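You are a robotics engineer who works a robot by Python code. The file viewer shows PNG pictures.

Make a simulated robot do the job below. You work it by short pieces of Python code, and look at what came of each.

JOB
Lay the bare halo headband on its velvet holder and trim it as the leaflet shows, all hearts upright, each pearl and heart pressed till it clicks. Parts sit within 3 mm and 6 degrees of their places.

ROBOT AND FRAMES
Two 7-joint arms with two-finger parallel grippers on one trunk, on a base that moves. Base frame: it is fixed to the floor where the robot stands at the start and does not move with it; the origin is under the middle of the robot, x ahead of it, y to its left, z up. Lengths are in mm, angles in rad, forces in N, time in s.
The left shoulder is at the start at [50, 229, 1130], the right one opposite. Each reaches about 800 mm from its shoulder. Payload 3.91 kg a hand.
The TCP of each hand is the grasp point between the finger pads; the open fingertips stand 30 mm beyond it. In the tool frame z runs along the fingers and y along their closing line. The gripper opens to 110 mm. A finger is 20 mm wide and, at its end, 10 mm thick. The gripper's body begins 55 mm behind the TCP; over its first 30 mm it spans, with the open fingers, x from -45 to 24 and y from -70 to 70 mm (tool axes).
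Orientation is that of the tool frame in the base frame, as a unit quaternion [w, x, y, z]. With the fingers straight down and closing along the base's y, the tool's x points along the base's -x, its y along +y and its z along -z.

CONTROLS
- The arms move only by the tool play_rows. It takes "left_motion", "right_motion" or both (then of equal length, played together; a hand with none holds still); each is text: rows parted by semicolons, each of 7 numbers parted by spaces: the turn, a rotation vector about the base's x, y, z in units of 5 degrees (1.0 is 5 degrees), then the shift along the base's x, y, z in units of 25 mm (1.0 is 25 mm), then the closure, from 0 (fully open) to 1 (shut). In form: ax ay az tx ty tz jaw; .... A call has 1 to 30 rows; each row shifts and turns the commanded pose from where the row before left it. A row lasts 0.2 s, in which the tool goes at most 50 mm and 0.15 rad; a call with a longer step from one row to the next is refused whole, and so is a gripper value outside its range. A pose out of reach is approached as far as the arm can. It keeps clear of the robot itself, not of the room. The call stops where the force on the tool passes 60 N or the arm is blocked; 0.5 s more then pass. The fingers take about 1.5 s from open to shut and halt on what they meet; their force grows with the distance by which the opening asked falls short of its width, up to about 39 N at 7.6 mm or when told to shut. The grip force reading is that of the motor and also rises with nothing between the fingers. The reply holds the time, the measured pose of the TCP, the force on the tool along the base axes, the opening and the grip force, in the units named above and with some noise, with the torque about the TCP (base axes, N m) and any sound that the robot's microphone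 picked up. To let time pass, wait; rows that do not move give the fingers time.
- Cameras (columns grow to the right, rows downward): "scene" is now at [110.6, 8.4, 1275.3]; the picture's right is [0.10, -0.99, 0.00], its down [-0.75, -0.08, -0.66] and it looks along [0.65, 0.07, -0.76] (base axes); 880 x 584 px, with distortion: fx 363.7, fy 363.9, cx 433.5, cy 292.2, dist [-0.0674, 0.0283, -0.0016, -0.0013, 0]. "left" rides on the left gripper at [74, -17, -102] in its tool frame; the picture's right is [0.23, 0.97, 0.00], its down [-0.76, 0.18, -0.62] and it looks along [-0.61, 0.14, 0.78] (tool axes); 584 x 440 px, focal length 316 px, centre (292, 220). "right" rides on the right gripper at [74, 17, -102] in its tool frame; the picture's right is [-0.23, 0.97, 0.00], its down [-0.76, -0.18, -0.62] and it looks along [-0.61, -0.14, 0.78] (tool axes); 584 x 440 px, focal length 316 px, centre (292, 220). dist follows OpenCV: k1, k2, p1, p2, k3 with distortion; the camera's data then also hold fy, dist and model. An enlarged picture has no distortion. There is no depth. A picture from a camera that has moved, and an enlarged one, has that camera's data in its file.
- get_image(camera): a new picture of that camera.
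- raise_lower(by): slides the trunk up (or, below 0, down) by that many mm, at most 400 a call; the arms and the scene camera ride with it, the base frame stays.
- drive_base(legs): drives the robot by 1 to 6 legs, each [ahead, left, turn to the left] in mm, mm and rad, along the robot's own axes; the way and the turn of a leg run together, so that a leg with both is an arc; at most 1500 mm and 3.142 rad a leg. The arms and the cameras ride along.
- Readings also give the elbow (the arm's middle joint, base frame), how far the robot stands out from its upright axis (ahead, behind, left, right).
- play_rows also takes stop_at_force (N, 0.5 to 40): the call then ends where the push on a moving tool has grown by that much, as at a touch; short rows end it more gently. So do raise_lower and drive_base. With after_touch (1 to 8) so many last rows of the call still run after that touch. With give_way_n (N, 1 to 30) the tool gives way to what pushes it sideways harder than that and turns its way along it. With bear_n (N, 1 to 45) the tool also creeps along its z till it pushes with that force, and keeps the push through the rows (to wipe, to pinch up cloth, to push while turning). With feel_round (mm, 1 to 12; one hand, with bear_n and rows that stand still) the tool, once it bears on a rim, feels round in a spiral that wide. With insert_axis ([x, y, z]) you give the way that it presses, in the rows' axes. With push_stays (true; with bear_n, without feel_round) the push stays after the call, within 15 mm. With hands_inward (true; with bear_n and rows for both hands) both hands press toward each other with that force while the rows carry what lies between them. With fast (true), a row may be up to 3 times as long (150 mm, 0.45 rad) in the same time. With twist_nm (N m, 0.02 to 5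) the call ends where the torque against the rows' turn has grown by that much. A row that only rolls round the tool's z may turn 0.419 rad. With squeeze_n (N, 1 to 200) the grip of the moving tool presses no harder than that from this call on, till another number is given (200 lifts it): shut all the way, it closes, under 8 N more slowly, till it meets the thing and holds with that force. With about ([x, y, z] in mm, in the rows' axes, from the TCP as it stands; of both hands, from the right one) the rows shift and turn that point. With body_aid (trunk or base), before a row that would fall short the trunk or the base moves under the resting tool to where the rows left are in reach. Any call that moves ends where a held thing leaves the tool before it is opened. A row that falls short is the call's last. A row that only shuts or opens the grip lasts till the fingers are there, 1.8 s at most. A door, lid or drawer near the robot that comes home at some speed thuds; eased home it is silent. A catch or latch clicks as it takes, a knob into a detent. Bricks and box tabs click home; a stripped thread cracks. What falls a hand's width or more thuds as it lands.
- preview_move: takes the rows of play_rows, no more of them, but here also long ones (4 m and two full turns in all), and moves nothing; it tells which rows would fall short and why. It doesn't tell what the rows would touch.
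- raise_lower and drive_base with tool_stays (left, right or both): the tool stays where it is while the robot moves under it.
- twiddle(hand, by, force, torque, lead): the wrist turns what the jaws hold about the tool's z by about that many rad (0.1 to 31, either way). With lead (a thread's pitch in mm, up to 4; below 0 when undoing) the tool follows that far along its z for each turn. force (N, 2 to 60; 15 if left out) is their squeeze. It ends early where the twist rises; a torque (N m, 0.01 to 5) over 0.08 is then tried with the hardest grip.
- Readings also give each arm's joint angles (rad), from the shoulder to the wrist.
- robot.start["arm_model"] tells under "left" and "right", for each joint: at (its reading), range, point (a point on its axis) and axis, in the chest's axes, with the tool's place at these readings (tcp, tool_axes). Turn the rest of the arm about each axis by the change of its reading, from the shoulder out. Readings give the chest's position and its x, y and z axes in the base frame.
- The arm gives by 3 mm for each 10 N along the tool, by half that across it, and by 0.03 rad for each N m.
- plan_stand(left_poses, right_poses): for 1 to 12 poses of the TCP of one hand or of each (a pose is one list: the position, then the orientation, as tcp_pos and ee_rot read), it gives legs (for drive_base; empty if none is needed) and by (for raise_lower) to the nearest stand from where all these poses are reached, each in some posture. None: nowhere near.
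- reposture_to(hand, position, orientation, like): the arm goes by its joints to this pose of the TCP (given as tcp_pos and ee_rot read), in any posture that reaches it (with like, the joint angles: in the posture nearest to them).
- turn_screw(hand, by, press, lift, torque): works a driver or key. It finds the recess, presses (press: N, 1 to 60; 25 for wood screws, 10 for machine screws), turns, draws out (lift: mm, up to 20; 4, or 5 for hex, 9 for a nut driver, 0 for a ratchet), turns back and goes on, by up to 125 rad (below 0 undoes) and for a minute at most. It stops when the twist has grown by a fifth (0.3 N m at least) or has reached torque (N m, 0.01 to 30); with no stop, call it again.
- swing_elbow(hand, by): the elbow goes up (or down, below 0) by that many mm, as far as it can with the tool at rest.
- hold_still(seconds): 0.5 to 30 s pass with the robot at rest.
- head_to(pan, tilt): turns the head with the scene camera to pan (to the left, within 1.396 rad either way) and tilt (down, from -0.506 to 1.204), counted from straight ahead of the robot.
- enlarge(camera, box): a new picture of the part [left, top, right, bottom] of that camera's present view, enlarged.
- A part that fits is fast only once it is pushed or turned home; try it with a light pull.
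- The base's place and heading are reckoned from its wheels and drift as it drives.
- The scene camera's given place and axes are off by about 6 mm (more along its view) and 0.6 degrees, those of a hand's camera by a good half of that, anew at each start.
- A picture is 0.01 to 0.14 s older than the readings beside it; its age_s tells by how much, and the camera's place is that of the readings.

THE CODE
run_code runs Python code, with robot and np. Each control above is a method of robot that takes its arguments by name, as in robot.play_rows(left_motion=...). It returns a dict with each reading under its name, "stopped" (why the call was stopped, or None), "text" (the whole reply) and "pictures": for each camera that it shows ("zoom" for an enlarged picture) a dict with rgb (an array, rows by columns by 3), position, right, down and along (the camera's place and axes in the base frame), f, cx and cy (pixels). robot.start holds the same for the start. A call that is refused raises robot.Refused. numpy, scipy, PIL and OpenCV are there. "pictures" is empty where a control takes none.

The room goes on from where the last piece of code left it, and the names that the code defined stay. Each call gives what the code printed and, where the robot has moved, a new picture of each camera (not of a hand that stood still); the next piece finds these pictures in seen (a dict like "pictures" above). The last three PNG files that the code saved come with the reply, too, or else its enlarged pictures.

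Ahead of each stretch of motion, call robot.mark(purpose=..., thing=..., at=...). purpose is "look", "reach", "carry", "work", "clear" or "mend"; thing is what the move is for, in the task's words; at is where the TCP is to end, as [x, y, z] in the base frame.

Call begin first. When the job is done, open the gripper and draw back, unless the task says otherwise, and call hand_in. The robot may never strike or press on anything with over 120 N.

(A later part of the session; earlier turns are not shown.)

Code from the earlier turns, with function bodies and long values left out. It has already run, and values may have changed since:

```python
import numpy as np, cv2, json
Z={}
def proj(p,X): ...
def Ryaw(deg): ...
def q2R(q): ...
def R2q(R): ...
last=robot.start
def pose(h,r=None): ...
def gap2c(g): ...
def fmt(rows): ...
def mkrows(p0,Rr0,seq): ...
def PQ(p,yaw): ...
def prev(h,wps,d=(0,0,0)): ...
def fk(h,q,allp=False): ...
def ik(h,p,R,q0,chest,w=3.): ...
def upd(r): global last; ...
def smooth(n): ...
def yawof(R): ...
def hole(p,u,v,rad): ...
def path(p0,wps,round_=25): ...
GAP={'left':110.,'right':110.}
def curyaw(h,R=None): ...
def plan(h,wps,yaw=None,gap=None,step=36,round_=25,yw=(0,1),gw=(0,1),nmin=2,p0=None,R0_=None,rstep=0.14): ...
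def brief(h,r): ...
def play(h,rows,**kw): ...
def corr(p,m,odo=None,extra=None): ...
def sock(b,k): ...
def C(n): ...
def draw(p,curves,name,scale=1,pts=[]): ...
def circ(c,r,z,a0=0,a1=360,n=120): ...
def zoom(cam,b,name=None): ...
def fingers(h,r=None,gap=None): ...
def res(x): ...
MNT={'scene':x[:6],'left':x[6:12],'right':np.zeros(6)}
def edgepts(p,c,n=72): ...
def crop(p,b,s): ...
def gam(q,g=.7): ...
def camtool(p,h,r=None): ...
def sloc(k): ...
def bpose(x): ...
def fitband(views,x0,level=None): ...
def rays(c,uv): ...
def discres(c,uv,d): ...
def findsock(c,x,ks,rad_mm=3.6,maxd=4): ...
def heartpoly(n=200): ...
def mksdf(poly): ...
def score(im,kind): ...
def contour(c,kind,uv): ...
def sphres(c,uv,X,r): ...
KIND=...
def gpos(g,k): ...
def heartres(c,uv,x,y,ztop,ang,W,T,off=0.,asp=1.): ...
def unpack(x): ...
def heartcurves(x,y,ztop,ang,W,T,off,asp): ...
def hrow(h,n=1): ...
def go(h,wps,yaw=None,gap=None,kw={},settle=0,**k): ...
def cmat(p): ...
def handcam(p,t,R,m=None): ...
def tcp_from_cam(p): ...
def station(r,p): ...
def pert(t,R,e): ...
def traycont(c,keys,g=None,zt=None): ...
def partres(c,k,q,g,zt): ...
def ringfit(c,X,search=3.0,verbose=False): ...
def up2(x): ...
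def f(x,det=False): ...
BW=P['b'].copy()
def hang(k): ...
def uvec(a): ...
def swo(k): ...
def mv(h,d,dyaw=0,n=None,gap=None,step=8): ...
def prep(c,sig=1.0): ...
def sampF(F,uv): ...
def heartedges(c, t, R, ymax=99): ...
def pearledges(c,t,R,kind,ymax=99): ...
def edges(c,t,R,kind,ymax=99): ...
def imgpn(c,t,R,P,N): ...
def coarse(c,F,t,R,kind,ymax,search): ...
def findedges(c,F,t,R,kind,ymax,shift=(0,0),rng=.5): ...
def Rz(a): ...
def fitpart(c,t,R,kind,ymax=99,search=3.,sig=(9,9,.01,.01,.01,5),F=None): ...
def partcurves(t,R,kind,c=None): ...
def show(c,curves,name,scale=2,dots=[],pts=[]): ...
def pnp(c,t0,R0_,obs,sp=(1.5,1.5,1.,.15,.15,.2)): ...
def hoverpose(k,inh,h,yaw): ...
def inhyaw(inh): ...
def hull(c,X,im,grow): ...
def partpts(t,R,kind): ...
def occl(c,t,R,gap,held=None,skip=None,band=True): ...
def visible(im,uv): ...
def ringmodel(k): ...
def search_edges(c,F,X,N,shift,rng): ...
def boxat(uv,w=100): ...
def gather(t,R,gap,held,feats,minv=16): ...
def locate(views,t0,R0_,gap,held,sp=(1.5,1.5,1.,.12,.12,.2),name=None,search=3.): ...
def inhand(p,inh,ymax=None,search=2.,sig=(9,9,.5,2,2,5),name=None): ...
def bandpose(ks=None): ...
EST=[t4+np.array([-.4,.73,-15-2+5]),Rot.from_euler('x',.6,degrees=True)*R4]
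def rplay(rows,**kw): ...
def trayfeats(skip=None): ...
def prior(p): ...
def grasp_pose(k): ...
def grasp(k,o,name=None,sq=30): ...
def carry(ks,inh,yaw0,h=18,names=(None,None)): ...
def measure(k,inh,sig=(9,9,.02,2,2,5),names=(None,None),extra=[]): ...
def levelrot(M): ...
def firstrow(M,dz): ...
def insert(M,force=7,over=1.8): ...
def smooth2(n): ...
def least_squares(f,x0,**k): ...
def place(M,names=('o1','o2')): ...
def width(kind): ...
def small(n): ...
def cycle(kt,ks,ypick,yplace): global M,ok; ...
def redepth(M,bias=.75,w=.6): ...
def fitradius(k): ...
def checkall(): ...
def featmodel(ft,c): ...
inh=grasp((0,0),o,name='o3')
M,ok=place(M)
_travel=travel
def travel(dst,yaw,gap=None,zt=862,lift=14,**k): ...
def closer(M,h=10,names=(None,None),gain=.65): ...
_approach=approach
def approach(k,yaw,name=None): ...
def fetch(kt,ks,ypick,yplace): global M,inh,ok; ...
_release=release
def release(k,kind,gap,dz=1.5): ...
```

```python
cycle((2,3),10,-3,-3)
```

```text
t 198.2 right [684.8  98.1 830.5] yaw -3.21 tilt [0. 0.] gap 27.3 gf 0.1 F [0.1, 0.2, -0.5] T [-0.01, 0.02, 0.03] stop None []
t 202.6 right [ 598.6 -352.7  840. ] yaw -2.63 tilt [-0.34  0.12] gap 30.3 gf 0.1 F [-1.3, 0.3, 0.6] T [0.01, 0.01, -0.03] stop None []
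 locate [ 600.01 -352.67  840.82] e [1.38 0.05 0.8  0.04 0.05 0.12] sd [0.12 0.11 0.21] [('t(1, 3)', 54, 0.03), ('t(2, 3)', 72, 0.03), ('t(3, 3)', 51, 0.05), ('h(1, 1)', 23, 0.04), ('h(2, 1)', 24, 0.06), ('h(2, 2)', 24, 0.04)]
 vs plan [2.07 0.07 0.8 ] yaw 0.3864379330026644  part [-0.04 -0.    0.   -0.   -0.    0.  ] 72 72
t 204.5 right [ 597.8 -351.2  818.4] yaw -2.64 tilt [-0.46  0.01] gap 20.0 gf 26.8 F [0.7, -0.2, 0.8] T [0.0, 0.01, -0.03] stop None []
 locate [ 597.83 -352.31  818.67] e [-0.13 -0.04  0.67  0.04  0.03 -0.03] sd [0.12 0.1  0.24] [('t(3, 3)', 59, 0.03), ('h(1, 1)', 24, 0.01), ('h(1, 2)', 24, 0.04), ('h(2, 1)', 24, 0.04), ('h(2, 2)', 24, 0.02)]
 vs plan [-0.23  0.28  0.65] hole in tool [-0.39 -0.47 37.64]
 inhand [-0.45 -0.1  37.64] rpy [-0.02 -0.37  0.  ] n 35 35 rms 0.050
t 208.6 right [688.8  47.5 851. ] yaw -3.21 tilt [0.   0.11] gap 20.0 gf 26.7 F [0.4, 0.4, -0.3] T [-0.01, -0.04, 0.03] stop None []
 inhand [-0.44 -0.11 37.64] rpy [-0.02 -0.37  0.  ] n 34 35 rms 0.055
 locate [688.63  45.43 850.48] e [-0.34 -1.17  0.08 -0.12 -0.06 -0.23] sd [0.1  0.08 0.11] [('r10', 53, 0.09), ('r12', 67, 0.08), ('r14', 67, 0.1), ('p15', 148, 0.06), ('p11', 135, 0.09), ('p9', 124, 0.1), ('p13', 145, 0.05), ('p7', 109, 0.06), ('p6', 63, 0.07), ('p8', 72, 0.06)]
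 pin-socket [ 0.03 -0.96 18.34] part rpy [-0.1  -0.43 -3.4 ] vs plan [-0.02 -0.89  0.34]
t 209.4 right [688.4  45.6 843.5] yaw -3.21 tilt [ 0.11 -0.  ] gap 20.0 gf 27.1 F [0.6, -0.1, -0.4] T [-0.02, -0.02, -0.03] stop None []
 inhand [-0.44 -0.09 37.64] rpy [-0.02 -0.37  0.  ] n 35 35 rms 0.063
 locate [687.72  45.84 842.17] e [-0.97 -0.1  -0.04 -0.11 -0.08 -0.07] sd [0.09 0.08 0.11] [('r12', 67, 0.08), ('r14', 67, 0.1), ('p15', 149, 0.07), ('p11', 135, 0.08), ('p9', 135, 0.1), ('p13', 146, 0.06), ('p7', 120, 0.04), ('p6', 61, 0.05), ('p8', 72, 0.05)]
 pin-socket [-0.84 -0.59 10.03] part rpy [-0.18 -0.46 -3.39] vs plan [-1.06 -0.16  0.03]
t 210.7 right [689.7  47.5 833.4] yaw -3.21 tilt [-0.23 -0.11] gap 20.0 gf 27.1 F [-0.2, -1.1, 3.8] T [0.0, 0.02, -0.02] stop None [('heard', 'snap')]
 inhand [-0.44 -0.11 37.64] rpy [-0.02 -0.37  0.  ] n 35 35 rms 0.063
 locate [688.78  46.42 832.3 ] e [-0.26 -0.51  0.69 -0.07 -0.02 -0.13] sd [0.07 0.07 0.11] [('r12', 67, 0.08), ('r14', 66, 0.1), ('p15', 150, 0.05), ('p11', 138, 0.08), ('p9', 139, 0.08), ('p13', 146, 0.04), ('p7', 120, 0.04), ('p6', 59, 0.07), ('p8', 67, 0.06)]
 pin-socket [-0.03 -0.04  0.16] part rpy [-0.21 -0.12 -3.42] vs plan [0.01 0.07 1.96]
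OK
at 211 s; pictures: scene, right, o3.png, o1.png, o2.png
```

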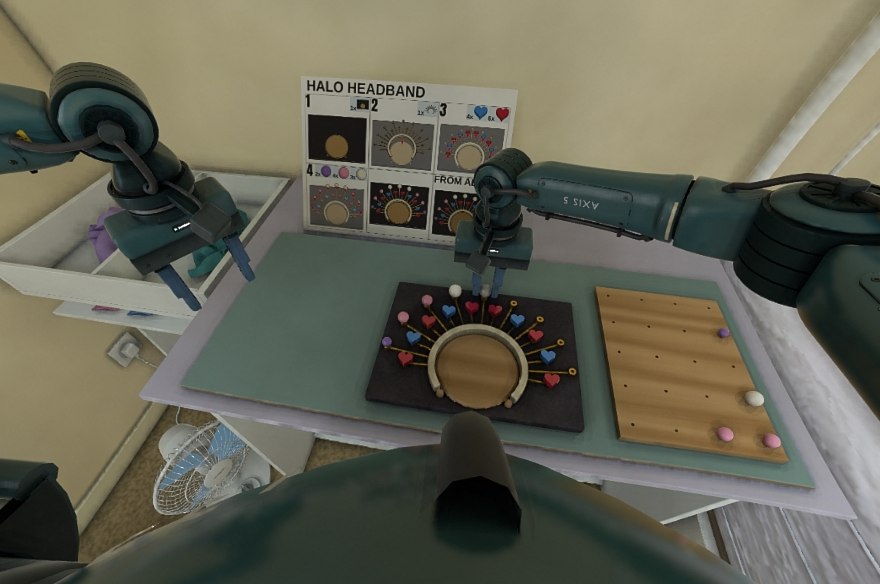

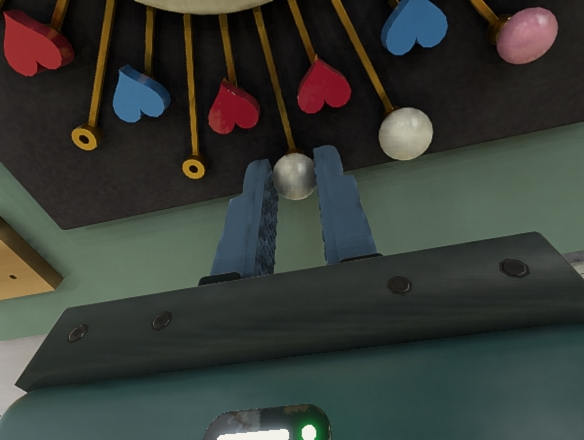

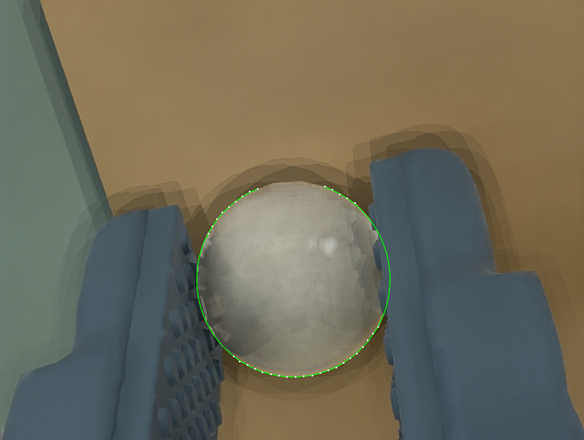

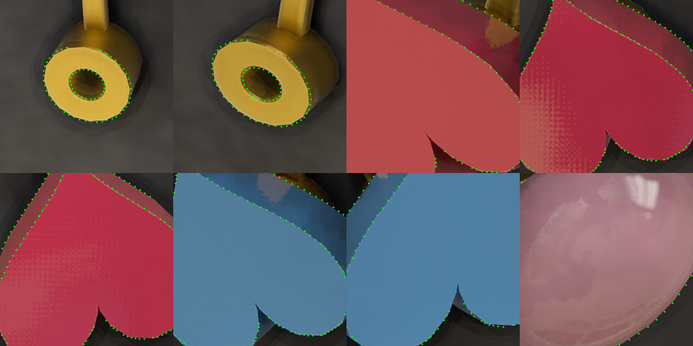

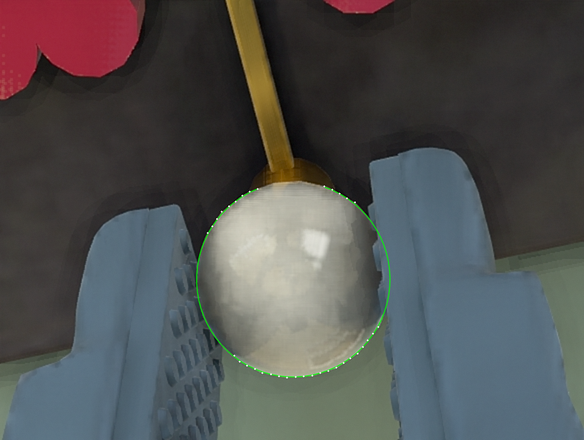

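```python
cycle((3,3),12,-3,-3)
```

```text
t 211.4 right [689.   48.6 831.4] yaw -3.21 tilt [-0.23 -0.11] gap 27.1 gf 0.2 F [-1.1, -0.1, 0.1] T [0.02, 0.0, 0.0] stop None []
t 215.6 right [ 539.9 -347.3  840.2] yaw -2.86 tilt [-0.23  0.01] gap 29.8 gf 0.0 F [0.1, -0.1, -0.2] T [-0.01, 0.01, 0.05] stop None []
 locate [ 539.03 -347.72  840.36] e [0.33 0.78 0.45 0.   0.08 0.  ] sd [0.11 0.1  0.19] [('t(4, 3)', 62, 0.04), ('t(4, 2)', 20, 0.05), ('t(3, 3)', 72, 0.03), ('h(2, 1)', 24, 0.05), ('h(2, 2)', 15, 0.03), ('h(2, 3)', 23, 0.02), ('h(3, 1)', 24, 0.06), ('h(3, 2)', 24, 0.03)]
 vs plan [1.02 2.07 0.33] yaw 0.11801941158899876  part [-0.06  0.   -0.   -0.   -0.    0.  ] 72 72
t 217.4 right [ 539.5 -349.5  816.7] yaw -2.75 tilt [-0.46 -0.22] gap 20.3 gf 26.9 F [0.7, 0.2, -0.3] T [0.02, -0.04, 0.02] stop None []
 locate [ 538.88 -349.44  817.17] e [ 0.32  0.03  0.11  0.02  0.04 -0.05] sd [0.09 0.08 0.18] [('t(4, 3)', 72, 0.03), ('t(4, 2)', 24, 0.03), ('h(2, 1)', 24, 0.02), ('h(2, 2)', 24, 0.01), ('h(2, 3)', 24, 0.02), ('h(3, 1)', 24, 0.03), ('h(3, 2)', 24, 0.03)]
 vs plan [ 0.77  0.14 -0.86] hole in tool [ 0.6  -0.31 36.15]
 inhand [ 0.62 -0.06 36.15] rpy [ 0.15 -0.36 -0.  ] n 35 35 rms 0.047
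t 221.2 right [677.4  -2.5 847.6] yaw -2.86 tilt [-0.   -0.11] gap 20.3 gf 27.1 F [-0.7, 0.3, -0.1] T [0.01, 0.01, 0.01] stop None []
 inhand [ 0.63 -0.06 36.15] rpy [ 0.15 -0.36 -0.  ] n 33 35 rms 0.060
 locate [676.68  -4.22 848.01] e [-0.94 -0.78 -0.12 -0.12  0.02 -0.05] sd [0.1  0.09 0.1 ] [('r12', 42, 0.1), ('r14', 67, 0.07), ('r16', 67, 0.13), ('p15', 141, 0.08), ('p11', 130, 0.1), ('p9', 141, 0.06), ('p13', 135, 0.09), ('p7', 102, 0.05), ('p8', 56, 0.06), ('p10', 61, 0.06)]
 pin-socket [-0.78 -0.31 17.37] part rpy [-0.08 -0.39 -2.96] vs plan [-0.82 -0.15 -0.64]
t 221.8 right [677.7  -2.6 840.1] yaw -2.86 tilt [-0.   -0.11] gap 20.3 gf 27.4 F [0.4, -0.2, 0.5] T [0.0, -0.03, 0.01] stop None []
 inhand [ 0.63 -0.07 36.15] rpy [ 0.15 -0.36 -0.  ] n 34 35 rms 0.064
 locate [677.44  -4.17 840.07] e [-0.06 -0.43 -0.18 -0.08 -0.   -0.04] sd [0.09 0.08 0.1 ] [('r14', 67, 0.08), ('r16', 66, 0.1), ('p15', 142, 0.08), ('p11', 132, 0.1), ('p9', 142, 0.06), ('p13', 136, 0.08), ('p7', 96, 0.05), ('p8', 55, 0.05), ('p10', 60, 0.05)]
 pin-socket [-0.09 -0.28  9.43] part rpy [-0.11 -0.3  -2.91] vs plan [ 0.09 -0.11 -0.57]
t 223.3 right [678.2  -3.1 830.6] yaw -2.75 tilt [-0.46  0.13] gap 20.3 gf 27.0 F [-0.6, 0.0, 2.9] T [-0.1, -0.01, -0.03] stop None [('heard', 'snap')]
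 inhand [ 0.61 -0.06 36.14] rpy [ 0.15 -0.36 -0.  ] n 35 35 rms 0.058
 locate [677.69  -4.13 830.91] e [-0.05 -0.39  1.24 -0.04  0.03 -0.01] sd [0.07 0.07 0.1 ] [('r14', 67, 0.08), ('r16', 63, 0.11), ('p15', 146, 0.06), ('p11', 131, 0.1), ('p9', 140, 0.05), ('p13', 135, 0.07), ('p7', 79, 0.09), ('p8', 54, 0.04), ('p10', 59, 0.06)]
 pin-socket [-0.1  -0.1   0.28] part rpy [ 0.06  0.1  -2.84] vs plan [ 0.04 -0.18  2.07]
OK
at 223 s; pictures: scene, right, o3.png, o1.png, o2.png
```

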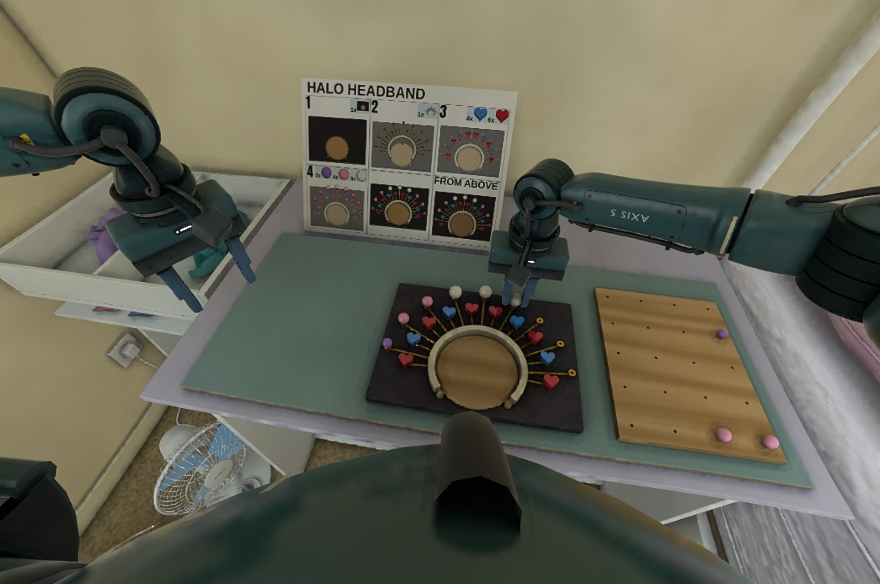

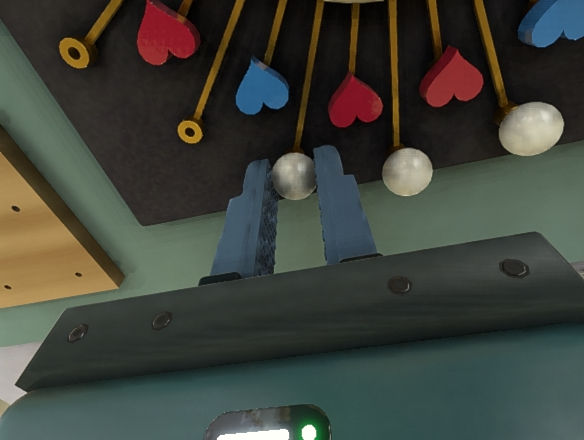

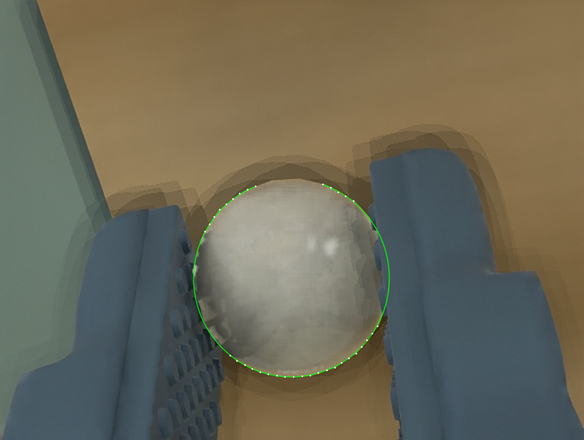

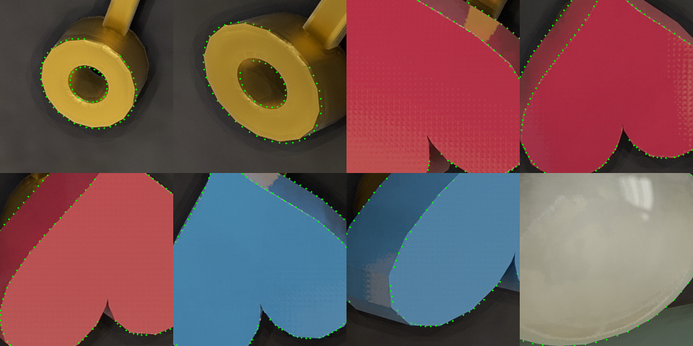

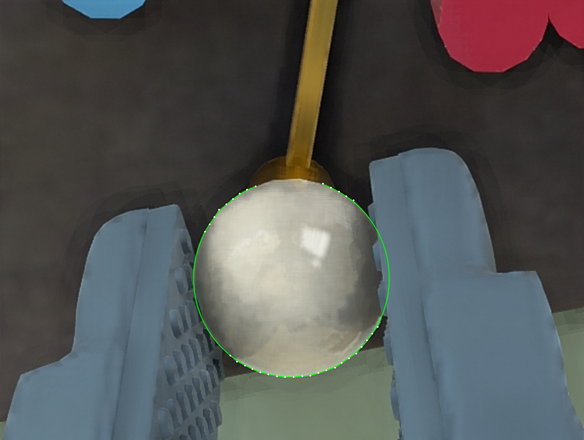

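```python
cycle((4,2),14,-3,-3)
```

```text
t 224.0 right [678.2  -3.1 830.5] yaw -2.75 tilt [-0.46  0.01] gap 27.0 gf 0.0 F [-0.1, 0.0, 0.3] T [0.01, 0.0, 0.0] stop None []
t 227.5 right [ 480.6 -287.2  839.9] yaw -2.75 tilt [-0.22  0.23] gap 27.0 gf 0.1 F [-0.4, 0.6, -0.1] T [0.03, -0.03, -0.03] stop None []
 locate [ 481.04 -286.75  839.29] e [ 0.27  0.17  0.83  0.05  0.06 -0.04] sd [0.12 0.13 0.16] [('t(4, 3)', 58, 0.02), ('t(4, 2)', 72, 0.03), ('h(3, 1)', 24, 0.03), ('h(3, 2)', 24, 0.05), ('h(4, 0)', 24, 0.05), ('h(4, 1)', 24, 0.01), ('h(3, 0)', 24, 0.01)]
 vs plan [0.   0.16 1.26] yaw 0.10527551166228344  part [-0.05  0.02  0.   -0.   -0.    0.  ] 72 72
t 229.3 right [ 482.  -285.8  814.3] yaw -2.75 tilt [-0.22  0.23] gap 16.1 gf 28.9 F [0.3, 0.4, 0.4] T [0.02, 0.01, 0.02] stop None []
 locate [ 481.72 -286.72  815.87] e [ 0.07 -0.42  0.58  0.    0.02 -0.01] sd [0.11 0.14 0.15] [('t(4, 3)', 55, 0.02), ('h(3, 1)', 24, 0.02), ('h(4, 0)', 24, 0.03), ('h(4, 1)', 24, 0.01), ('h(3, 0)', 24, 0.01)]
 vs plan [ 0.6   0.08 -0.16] hole in tool [ 0.5  -0.36 34.84]
 inhand [ 0.43 -0.14 34.84] rpy [-0.21 -0.27  0.  ] n 33 33 rms 0.040
t 232.6 right [648.1 -45.5 846.5] yaw -2.75 tilt [-0.11  0.  ] gap 16.1 gf 29.4 F [-0.5, -0.6, -0.3] T [0.0, -0.02, 0.0] stop None []
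 inhand [ 0.42 -0.15 34.84] rpy [-0.21 -0.27  0.  ] n 33 33 rms 0.048
 locate [647.7  -46.34 846.77] e [-0.41 -0.39 -0.09 -0.04  0.01  0.03] sd [0.1  0.09 0.13] [('r14', 53, 0.09), ('r16', 67, 0.08), ('p15', 119, 0.1), ('p11', 134, 0.05), ('p9', 143, 0.06), ('p17', 50, 0.07), ('p13', 145, 0.04), ('p10', 52, 0.08), ('p12', 45, 0.07)]
 pin-socket [-0.23  0.17 17.43] part rpy [-0.24 -0.17 -2.81] vs plan [-0.18  0.21 -0.57]
t 233.4 right [648.7 -46.9 839.9] yaw -2.75 tilt [-0.11  0.  ] gap 16.1 gf 28.8 F [0.0, -0.2, -0.1] T [-0.02, -0.01, 0.0] stop None []
 inhand [ 0.44 -0.14 34.84] rpy [-0.21 -0.27  0.  ] n 33 33 rms 0.049
 locate [648.2  -47.71 839.5 ] e [ 0.07 -0.92  0.19 -0.05 -0.01 -0.03] sd [0.09 0.09 0.13] [('r14', 31, 0.09), ('r16', 67, 0.08), ('p15', 123, 0.11), ('p11', 132, 0.05), ('p9', 142, 0.05), ('p17', 46, 0.1), ('p13', 141, 0.04), ('p10', 52, 0.06), ('p12', 45, 0.06)]
 pin-socket [ 0.26 -1.14 10.16] part rpy [-0.17 -0.17 -2.81] vs plan [ 0.28 -1.15  0.16]
t 234.8 right [648.3 -44.3 830.2] yaw -2.75 tilt [-0.12 -0.11] gap 16.1 gf 29.0 F [0.3, -0.6, 4.7] T [-0.05, 0.05, -0.02] stop None [('heard', 'snap')]
 inhand [ 0.42 -0.15 34.84] rpy [-0.21 -0.27  0.  ] n 33 33 rms 0.057
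 locate [647.9  -46.65 829.47] e [-0.58 -1.17  1.01 -0.02  0.02 -0.12] sd [0.08 0.08 0.13] [('r16', 67, 0.1), ('p15', 125, 0.09), ('p11', 136, 0.05), ('p9', 132, 0.06), ('p17', 52, 0.07), ('p13', 146, 0.03), ('p10', 52, 0.06), ('p12', 37, 0.06)]
 pin-socket [-0.03 -0.11  0.13] part rpy [-0.2  -0.16 -2.93] vs plan [-0.1  -0.01  1.93]
OK
at 235 s; pictures: scene, right, o3.png, o1.png, o2.png
```

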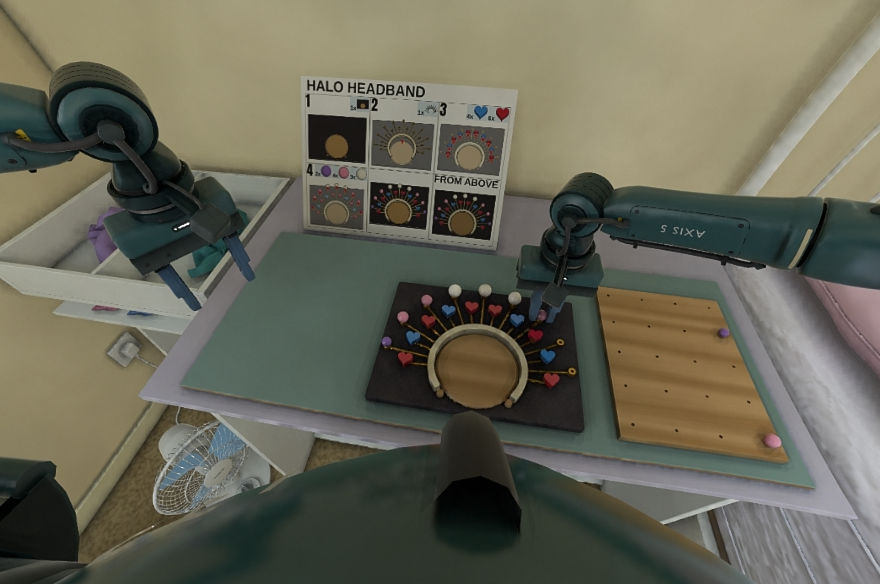

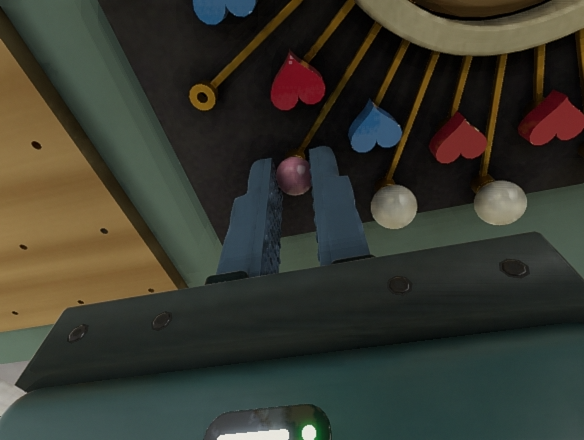

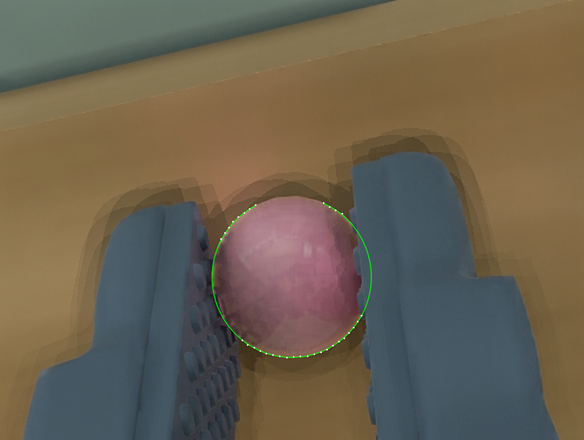

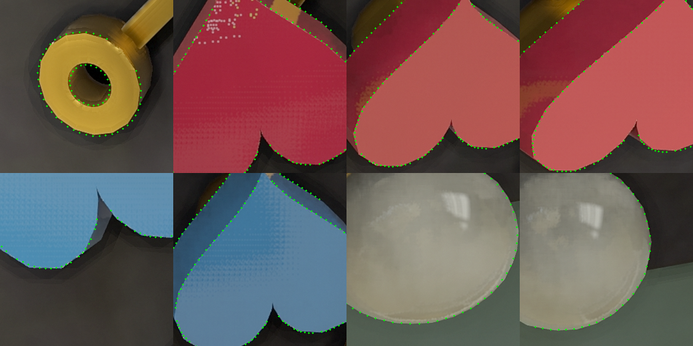

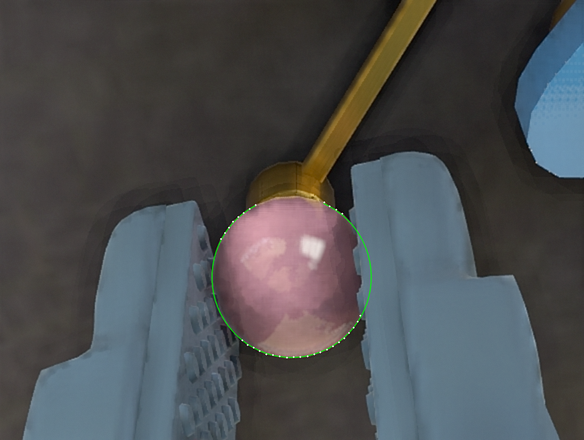

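```python
cycle((4,3),16,-3,-3)
```

```text
t 235.5 right [647.9 -46.  829.5] yaw -2.75 tilt [-0.22  0.58] gap 22.9 gf 0.1 F [-0.4, 0.2, -0.3] T [0.0, 0.0, -0.01] stop None []
t 239.0 right [ 479.  -344.6  838.3] yaw -3.21 tilt [0.12 0.23] gap 27.1 gf 0.0 F [0.2, 0.2, -0.2] T [-0.04, 0.03, 0.0] stop None []
 locate [ 480.22 -345.49  838.73] e [ 1.5   0.48  0.73  0.08  0.04 -0.1 ] sd [0.16 0.13 0.24] [('t(4, 3)', 72, 0.03), ('h(3, 1)', 24, 0.01), ('h(3, 2)', 24, 0.02), ('h(3, 3)', 24, 0.05), ('h(4, 1)', 24, 0.05), ('h(4, 2)', 24, 0.03)]
 vs plan [2.14 1.35 0.7 ] yaw -0.261078017110417  part [-0.04  0.02  0.   -0.   -0.    0.  ] 72 72
t 241.1 right [ 477.5 -346.6  815.8] yaw -3.21 tilt [0.12 0.11] gap 16.0 gf 29.3 F [-0.6, -0.7, -0.2] T [0.0, 0.04, 0.0] stop None []
 locate [ 478.02 -346.92  816.07] e [ 0.02 -0.31  0.3   0.03  0.04 -0.07] sd [0.27 0.18 0.35] [('h(3, 1)', 24, 0.02), ('h(3, 2)', 24, 0.04), ('h(4, 1)', 24, 0.05), ('h(4, 2)', 24, 0.03)]
 vs plan [-0.02 -0.17  0.05] hole in tool [-0.06 -0.06 35.05]
 inhand [-0.64 -0.25 35.04] rpy [-0.2   0.03 -0.  ] n 33 33 rms 0.081
t 244.5 right [604.  -75.4 847.6] yaw -3.21 tilt [0.   0.11] gap 16.0 gf 29.6 F [-0.2, 0.6, -0.1] T [-0.02, 0.01, -0.01] stop None []
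 inhand [-0.66 -0.26 35.04] rpy [-0.2   0.03 -0.  ] n 33 33 rms 0.095
 locate [602.55 -76.3  847.39] e [-1.26 -0.93  0.11  0.03  0.   -0.15] sd [0.1  0.09 0.16] [('r16', 46, 0.1), ('r18', 67, 0.1), ('p19', 40, 0.08), ('p15', 148, 0.04), ('p11', 134, 0.05), ('p9', 98, 0.07), ('p17', 130, 0.07), ('p13', 151, 0.04), ('p12', 25, 0.13)]
 pin-socket [-1.55 -0.63 17.85] part rpy [-0.04  0.07 -3.28] vs plan [-1.54 -0.71 -0.16]
t 245.1 right [603.5 -75.1 840. ] yaw -3.21 tilt [0.01 0.23] gap 16.0 gf 29.6 F [0.9, 0.2, -0.2] T [0.03, 0.01, 0.0] stop None []
 inhand [-0.67 -0.28 35.04] rpy [-0.2   0.03 -0.  ] n 32 33 rms 0.098
 locate [603.21 -75.98 839.57] e [-0.49 -0.53  0.03 -0.02  0.02 -0.02] sd [0.09 0.08 0.16] [('r16', 26, 0.08), ('r18', 67, 0.1), ('p19', 37, 0.08), ('p15', 152, 0.04), ('p11', 140, 0.06), ('p9', 77, 0.04), ('p17', 133, 0.06), ('p13', 150, 0.04), ('p12', 15, 0.13)]
 pin-socket [-0.89 -0.29 10.03] part rpy [ 0.01  0.09 -3.26] vs plan [-0.32 -0.07  0.03]
t 246.5 right [605.6 -73.6 828.3] yaw -3.21 tilt [0.12 0.11] gap 16.0 gf 30.0 F [-1.4, 0.0, 4.4] T [0.05, 0.05, -0.01] stop None [('heard', 'snap')]
 inhand [-0.67 -0.29 35.04] rpy [-0.2   0.03 -0.  ] n 32 33 rms 0.099
 locate [604.57 -75.88 828.73] e [-0.24 -1.09  0.76 -0.01  0.01 -0.01] sd [0.08 0.07 0.16] [('r18', 67, 0.11), ('p19', 31, 0.09), ('p15', 153, 0.04), ('p11', 137, 0.05), ('p9', 36, 0.06), ('p17', 136, 0.06), ('p13', 151, 0.04)]
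 pin-socket [ 0.53 -0.23 -0.81] part rpy [-0.03  0.01 -3.22] vs plan [ 0.51 -0.19  0.99]
OK
at 247 s; pictures: scene, right, o3.png, o1.png, o2.png
```

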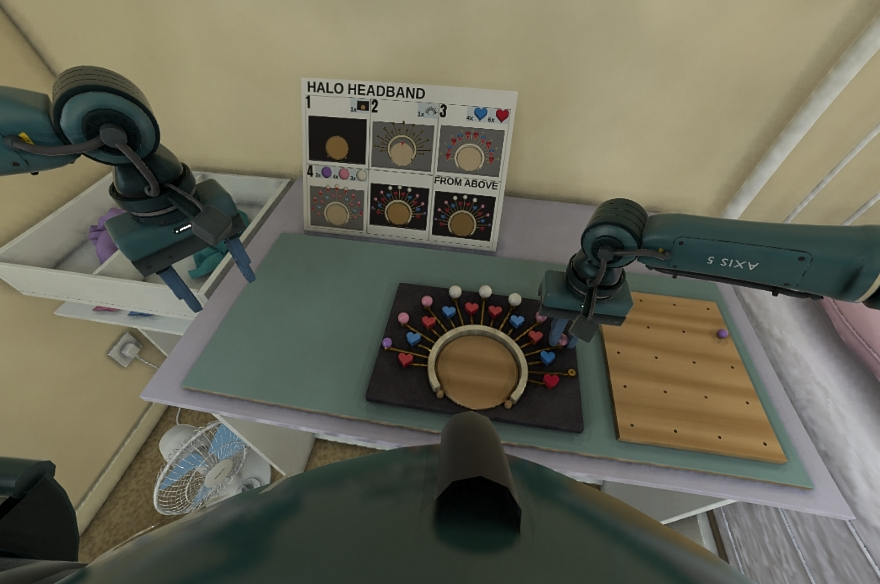

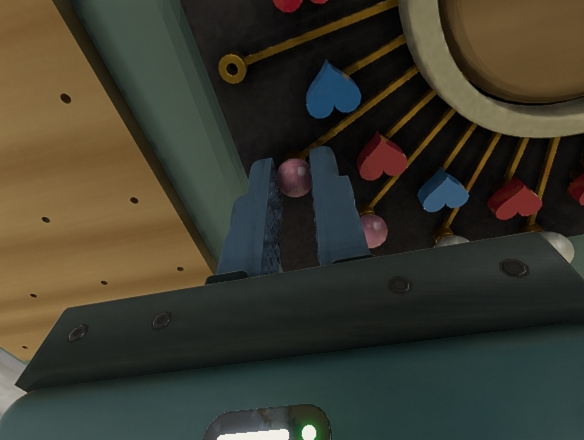

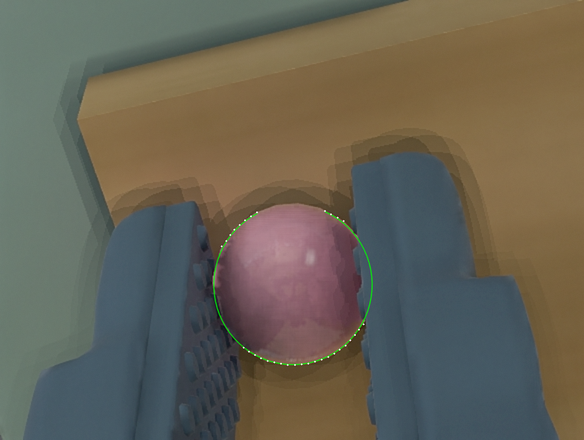

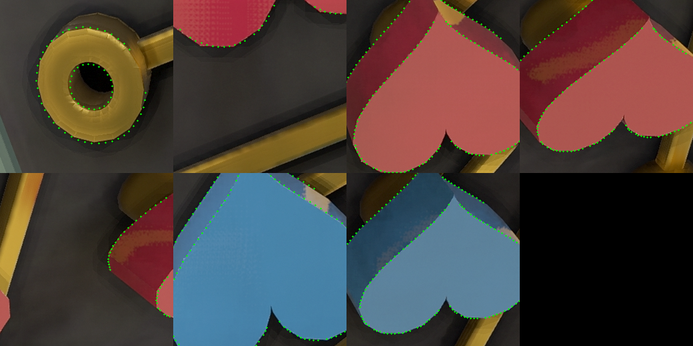

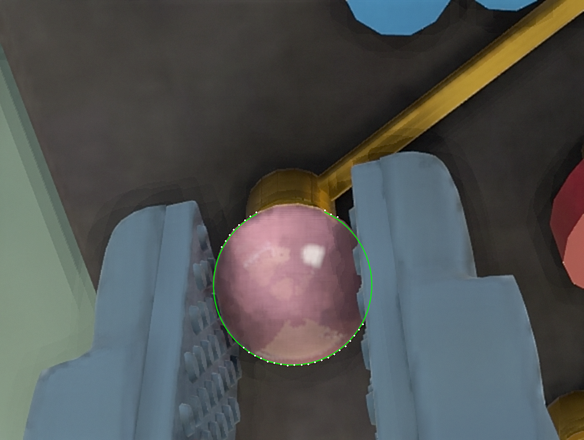

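```python
cycle((1,3),18,-8,-8)
```

```text
t 247.2 right [605.5 -73.5 828.2] yaw -3.09 tilt [-0.01 -0.23] gap 23.4 gf 0.2 F [1.0, 0.5, -0.7] T [0.01, -0.01, 0.0] stop None []
t 250.7 right [ 659.5 -354.1  836.8] yaw -7.57 tilt [ 0.08 -0.46] gap 23.4 gf 0.2 F [0.7, 0.9, 0.2] T [0.01, 0.0, -0.01] stop None []
 locate [ 659.79 -354.75  836.03] e [ 1.09  0.34 -0.12 -0.02  0.03  0.09] sd [0.14 0.12 0.23] [('t(1, 3)', 72, 0.03), ('h(0, 1)', 24, 0.03), ('h(0, 2)', 24, 0.02), ('h(1, 1)', 24, 0.01), ('h(1, 2)', 24, 0.01), ('h(2, 3)', 21, 0.02)]
 vs plan [ 1.93  0.95 -0.55] yaw 0.38033523776247247  part [-0.06  0.02 -0.   -0.   -0.   -0.  ] 72 72
t 252.5 right [ 657.9 -355.7  814.6] yaw -7.57 tilt [ 0.08 -0.46] gap 13.3 gf 25.3 F [-0.3, 1.1, 1.2] T [0.0, -0.02, 0.02] stop None []
 locate [ 658.15 -355.95  814.46] e [ 0.28 -0.34  0.09  0.01  0.05 -0.02] sd [0.14 0.11 0.24] [('h(0, 1)', 24, 0.03), ('h(0, 2)', 24, 0.03), ('h(1, 1)', 24, 0.04), ('h(1, 2)', 24, 0.02), ('h(2, 3)', 22, 0.03)]
 vs plan [ 0.31 -0.65 -0.12] hole in tool [ 0.34  0.43 33.43]
 inhand [ 0.41 -0.02 33.43] rpy [0.38 0.09 0.  ] n 31 32 rms 0.053
t 255.8 right [555.7 -88.6 845.3] yaw -8.02 tilt [ 0.11 -0.12] gap 13.3 gf 25.0 F [0.3, -0.1, -0.3] T [0.0, -0.01, 0.01] stop None []
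 inhand [ 0.44  0.03 33.43] rpy [0.38 0.09 0.  ] n 28 32 rms 0.091
 locate [554.28 -88.47 845.17] e [-0.71 -0.4  -0.4  -0.02 -0.   -0.04] sd [0.12 0.1  0.24] [('r18', 48, 0.09), ('p19', 140, 0.09), ('p15', 157, 0.05), ('p11', 74, 0.05), ('p9', 19, 0.05), ('p17', 153, 0.04), ('p13', 147, 0.03)]
 pin-socket [-0.47 -0.61 17.24] part rpy [ 0.26  0.   -8.12] vs plan [-0.49 -0.61 -0.76]
t 256.5 right [555.9 -86.2 838.3] yaw -7.91 tilt [ 0.22 -0.13] gap 13.3 gf 24.8 F [-0.4, -0.4, -0.4] T [0.0, -0.01, 0.02] stop None []
 inhand [ 0.41 -0.02 33.43] rpy [0.38 0.09 0.  ] n 31 32 rms 0.068
 locate [554.83 -88.5  838.48] e [-0.22 -1.04  0.45 -0.02 -0.02 -0.04] sd [0.13 0.1  0.25] [('r18', 31, 0.09), ('p19', 140, 0.08), ('p15', 154, 0.05), ('p11', 44, 0.05), ('p17', 152, 0.04), ('p13', 100, 0.03)]
 pin-socket [ 0.15 -0.76 10.55] part rpy [ 0.18 -0.09 -8.07] vs plan [ 0.23 -0.53  0.55]
t 257.9 right [553.8 -85.7 827.6] yaw -8.02 tilt [ 0.21 -0.24] gap 13.3 gf 24.7 F [-1.1, -2.3, 5.5] T [-0.08, 0.05, 0.03] stop None [('heard', 'snap')]
 inhand [ 0.39 -0.06 33.43] rpy [0.38 0.09 0.  ] n 31 32 rms 0.049
 locate [554.63 -87.72 827.83] e [ 0.15 -1.01  1.06  0.02 -0.04  0.  ] sd [0.19 0.09 0.32] [('p19', 146, 0.06), ('p15', 156, 0.05), ('p17', 140, 0.03), ('p13', 44, 0.03)]
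 pin-socket [-0.02 -0.06 -0.1 ] part rpy [ 0.12 -0.12 -8.06] vs plan [-0.09 -0.05  1.7 ]
OK
at 258 s; pictures: scene, right, o3.png, o1.png, o2.png
```

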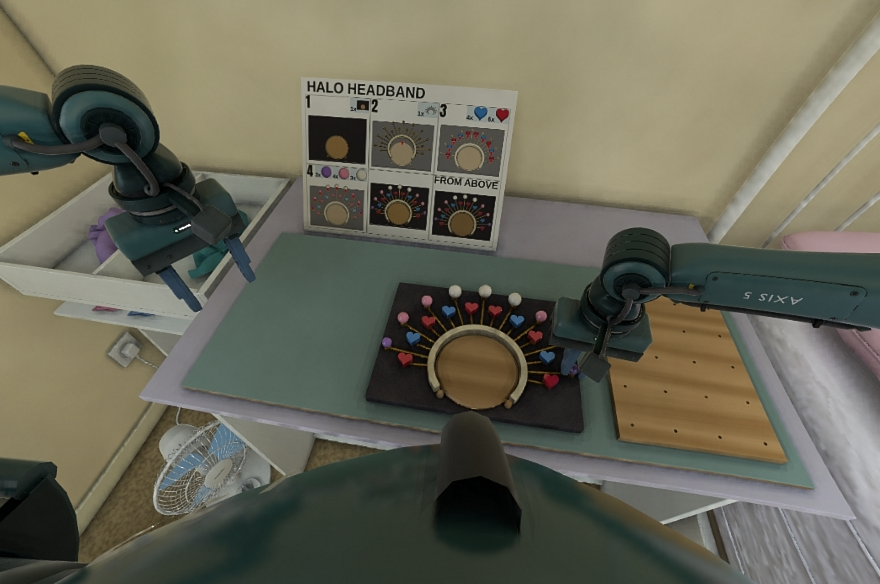

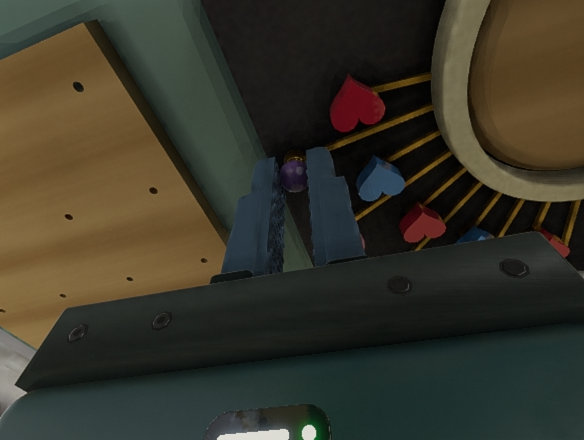

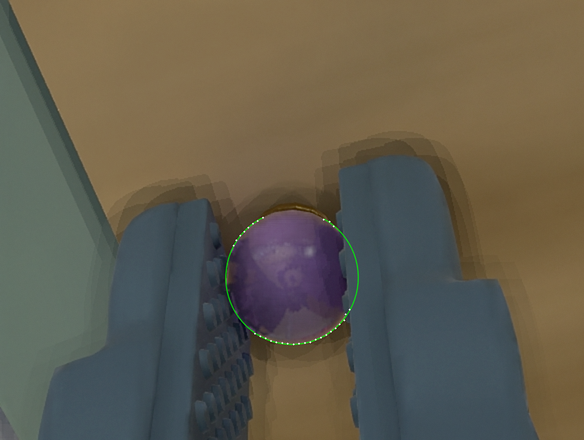

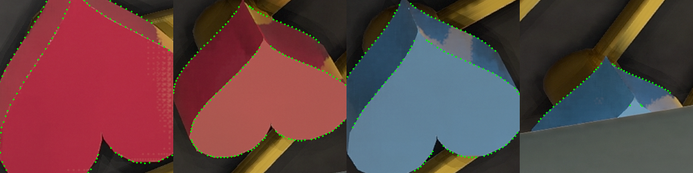

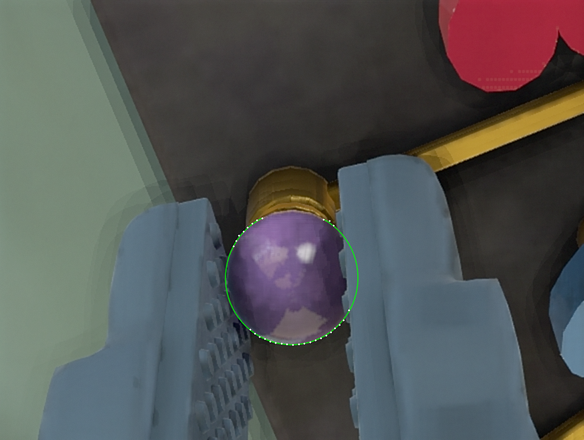

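```python
release(18,'purple',20.5)
robot.mark(purpose='clear',thing='halo headband',at=[520,-250,980])
p=EST[0].copy();GAP['right']=20.5
rows=mv('right',[0,0,28],n=2)
r2,y1,g1=plan('right',[[p[0],p[1],900],[520,-250,980]],gap=110,p0=p+[0,0,28],R0_=EST[1],round_=40,step=36)
r=rplay(rows+r2+[[0]*7]*2);GAP['right']=110;brief('right',r)
Z['Sf']=zoom('scene',[365,265,595,430],'Sf');Z['Lf']=zoom('scene',[425,190,500,245],'Lf')
res_=checkall()
c=corr(Z['Sf'],MNT['scene']);e=edgepts(Z['Sf'],proj(c,[547.5,55,790])[0],144);zb=BW[2]-7
d0=np.r_[547.5,55,zb,62.5];e=e[np.abs(discres(c,e,d0))<2]
s=least_squares(lambda x:discres(c,e,[x[0],x[1],zb,x[2]]),[547.5,55,62.5],loss='soft_l1',f_scale=.3)
A=np.array([o['t'] for j,o in sorted(res_.items())]);B=np.array([sloc(j) for j in sorted(res_)])
sb_=least_squares(lambda x:(A[:,:2]-x[:2]-Rz(x[2]).apply(B)[:,:2]).ravel(),[547,54,-3])
print('disc',s.x,'band',sb_.x,'worst part off its socket',np.abs(sb_.fun).max())
```

```text
t 258.6 right [555.8 -86.3 828.7] yaw -7.91 tilt [ 0.21 -0.24] gap 20.4 gf 0.1 F [-1.0, -0.4, 0.4] T [0.0, 0.0, -0.02] stop None []
t 261.5 right [ 519.6 -248.3  980.5] yaw -8.02 tilt [0.15 0.45] gap 109.6 gf 0.1 F [0.1, -0.5, -0.3] T [0.01, 0.01, 0.02] stop None []
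1 red dxy [0.62 1.17] turn 0.0 133 160
2 purple dxy [0.65 1.26] turn -0.0 56 56
3 blue dxy [0.71 1.25] turn 0.5 146 161
4 pink dxy [0.69 1.14] turn -0.0 54 54
5 red dxy [0.73 1.16] turn -0.1 146 162
6 pink dxy [0.77 1.23] turn -0.0 53 53
7 blue dxy [0.68 1.13] turn 0.3 144 162
8 white dxy [0.72 1.14] turn -0.0 52 52
9 red dxy [0.73 1.14] turn 0.4 137 162
10 white dxy [0.73 1.12] turn 0.0 52 52
11 red dxy [0.75 1.13] turn 0.1 132 162
12 white dxy [0.69 1.16] turn 0.0 52 52
13 blue dxy [0.64 1.18] turn 0.1 143 161
14 pink dxy [0.77 1.17] turn 0.0 52 52
15 red dxy [0.75 1.21] turn 0.1 136 161
16 pink dxy [0.62 1.16] turn -0.0 54 54
17 blue dxy [0.59 1.26] turn -0.4 140 159
18 purple dxy [0.59 1.23] turn 0.0 55 55
19 red dxy [0.68 1.27] turn -0.3 132 155
disc [547.65  55.09  62.4 ] band [547.99  55.2   -3.17] worst part off its socket 0.10780100399922787
at 262 s; pictures: scene, right, Sf.png, Lf.png
```

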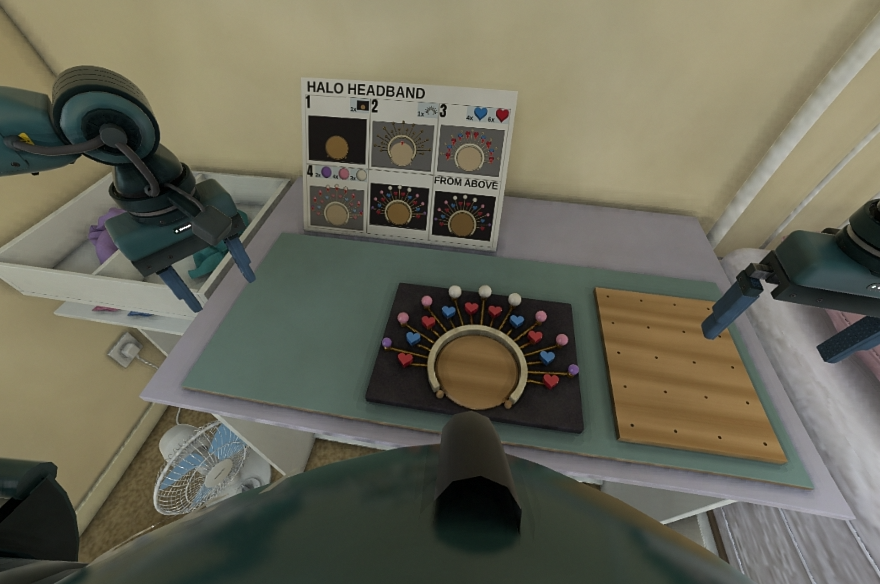

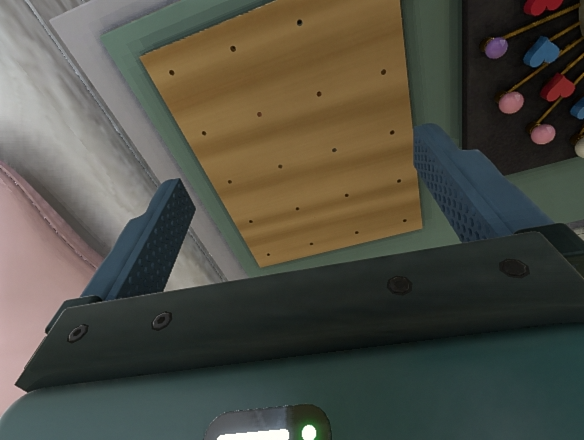

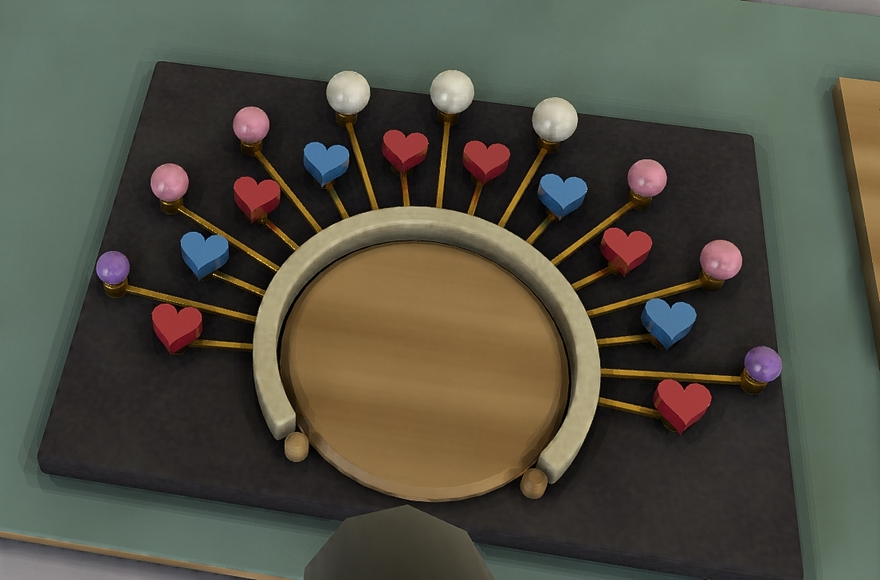

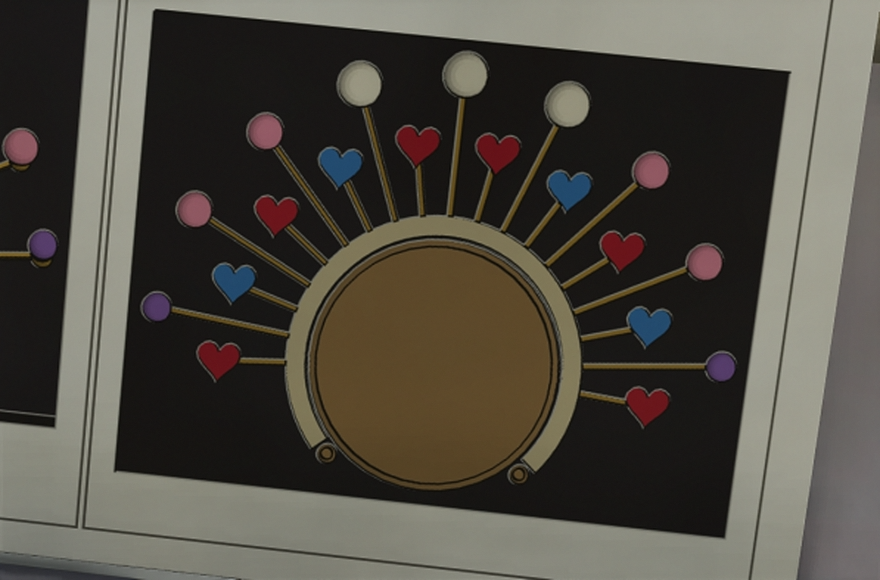

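Request:
hand_in()

```text
Handed in.
```

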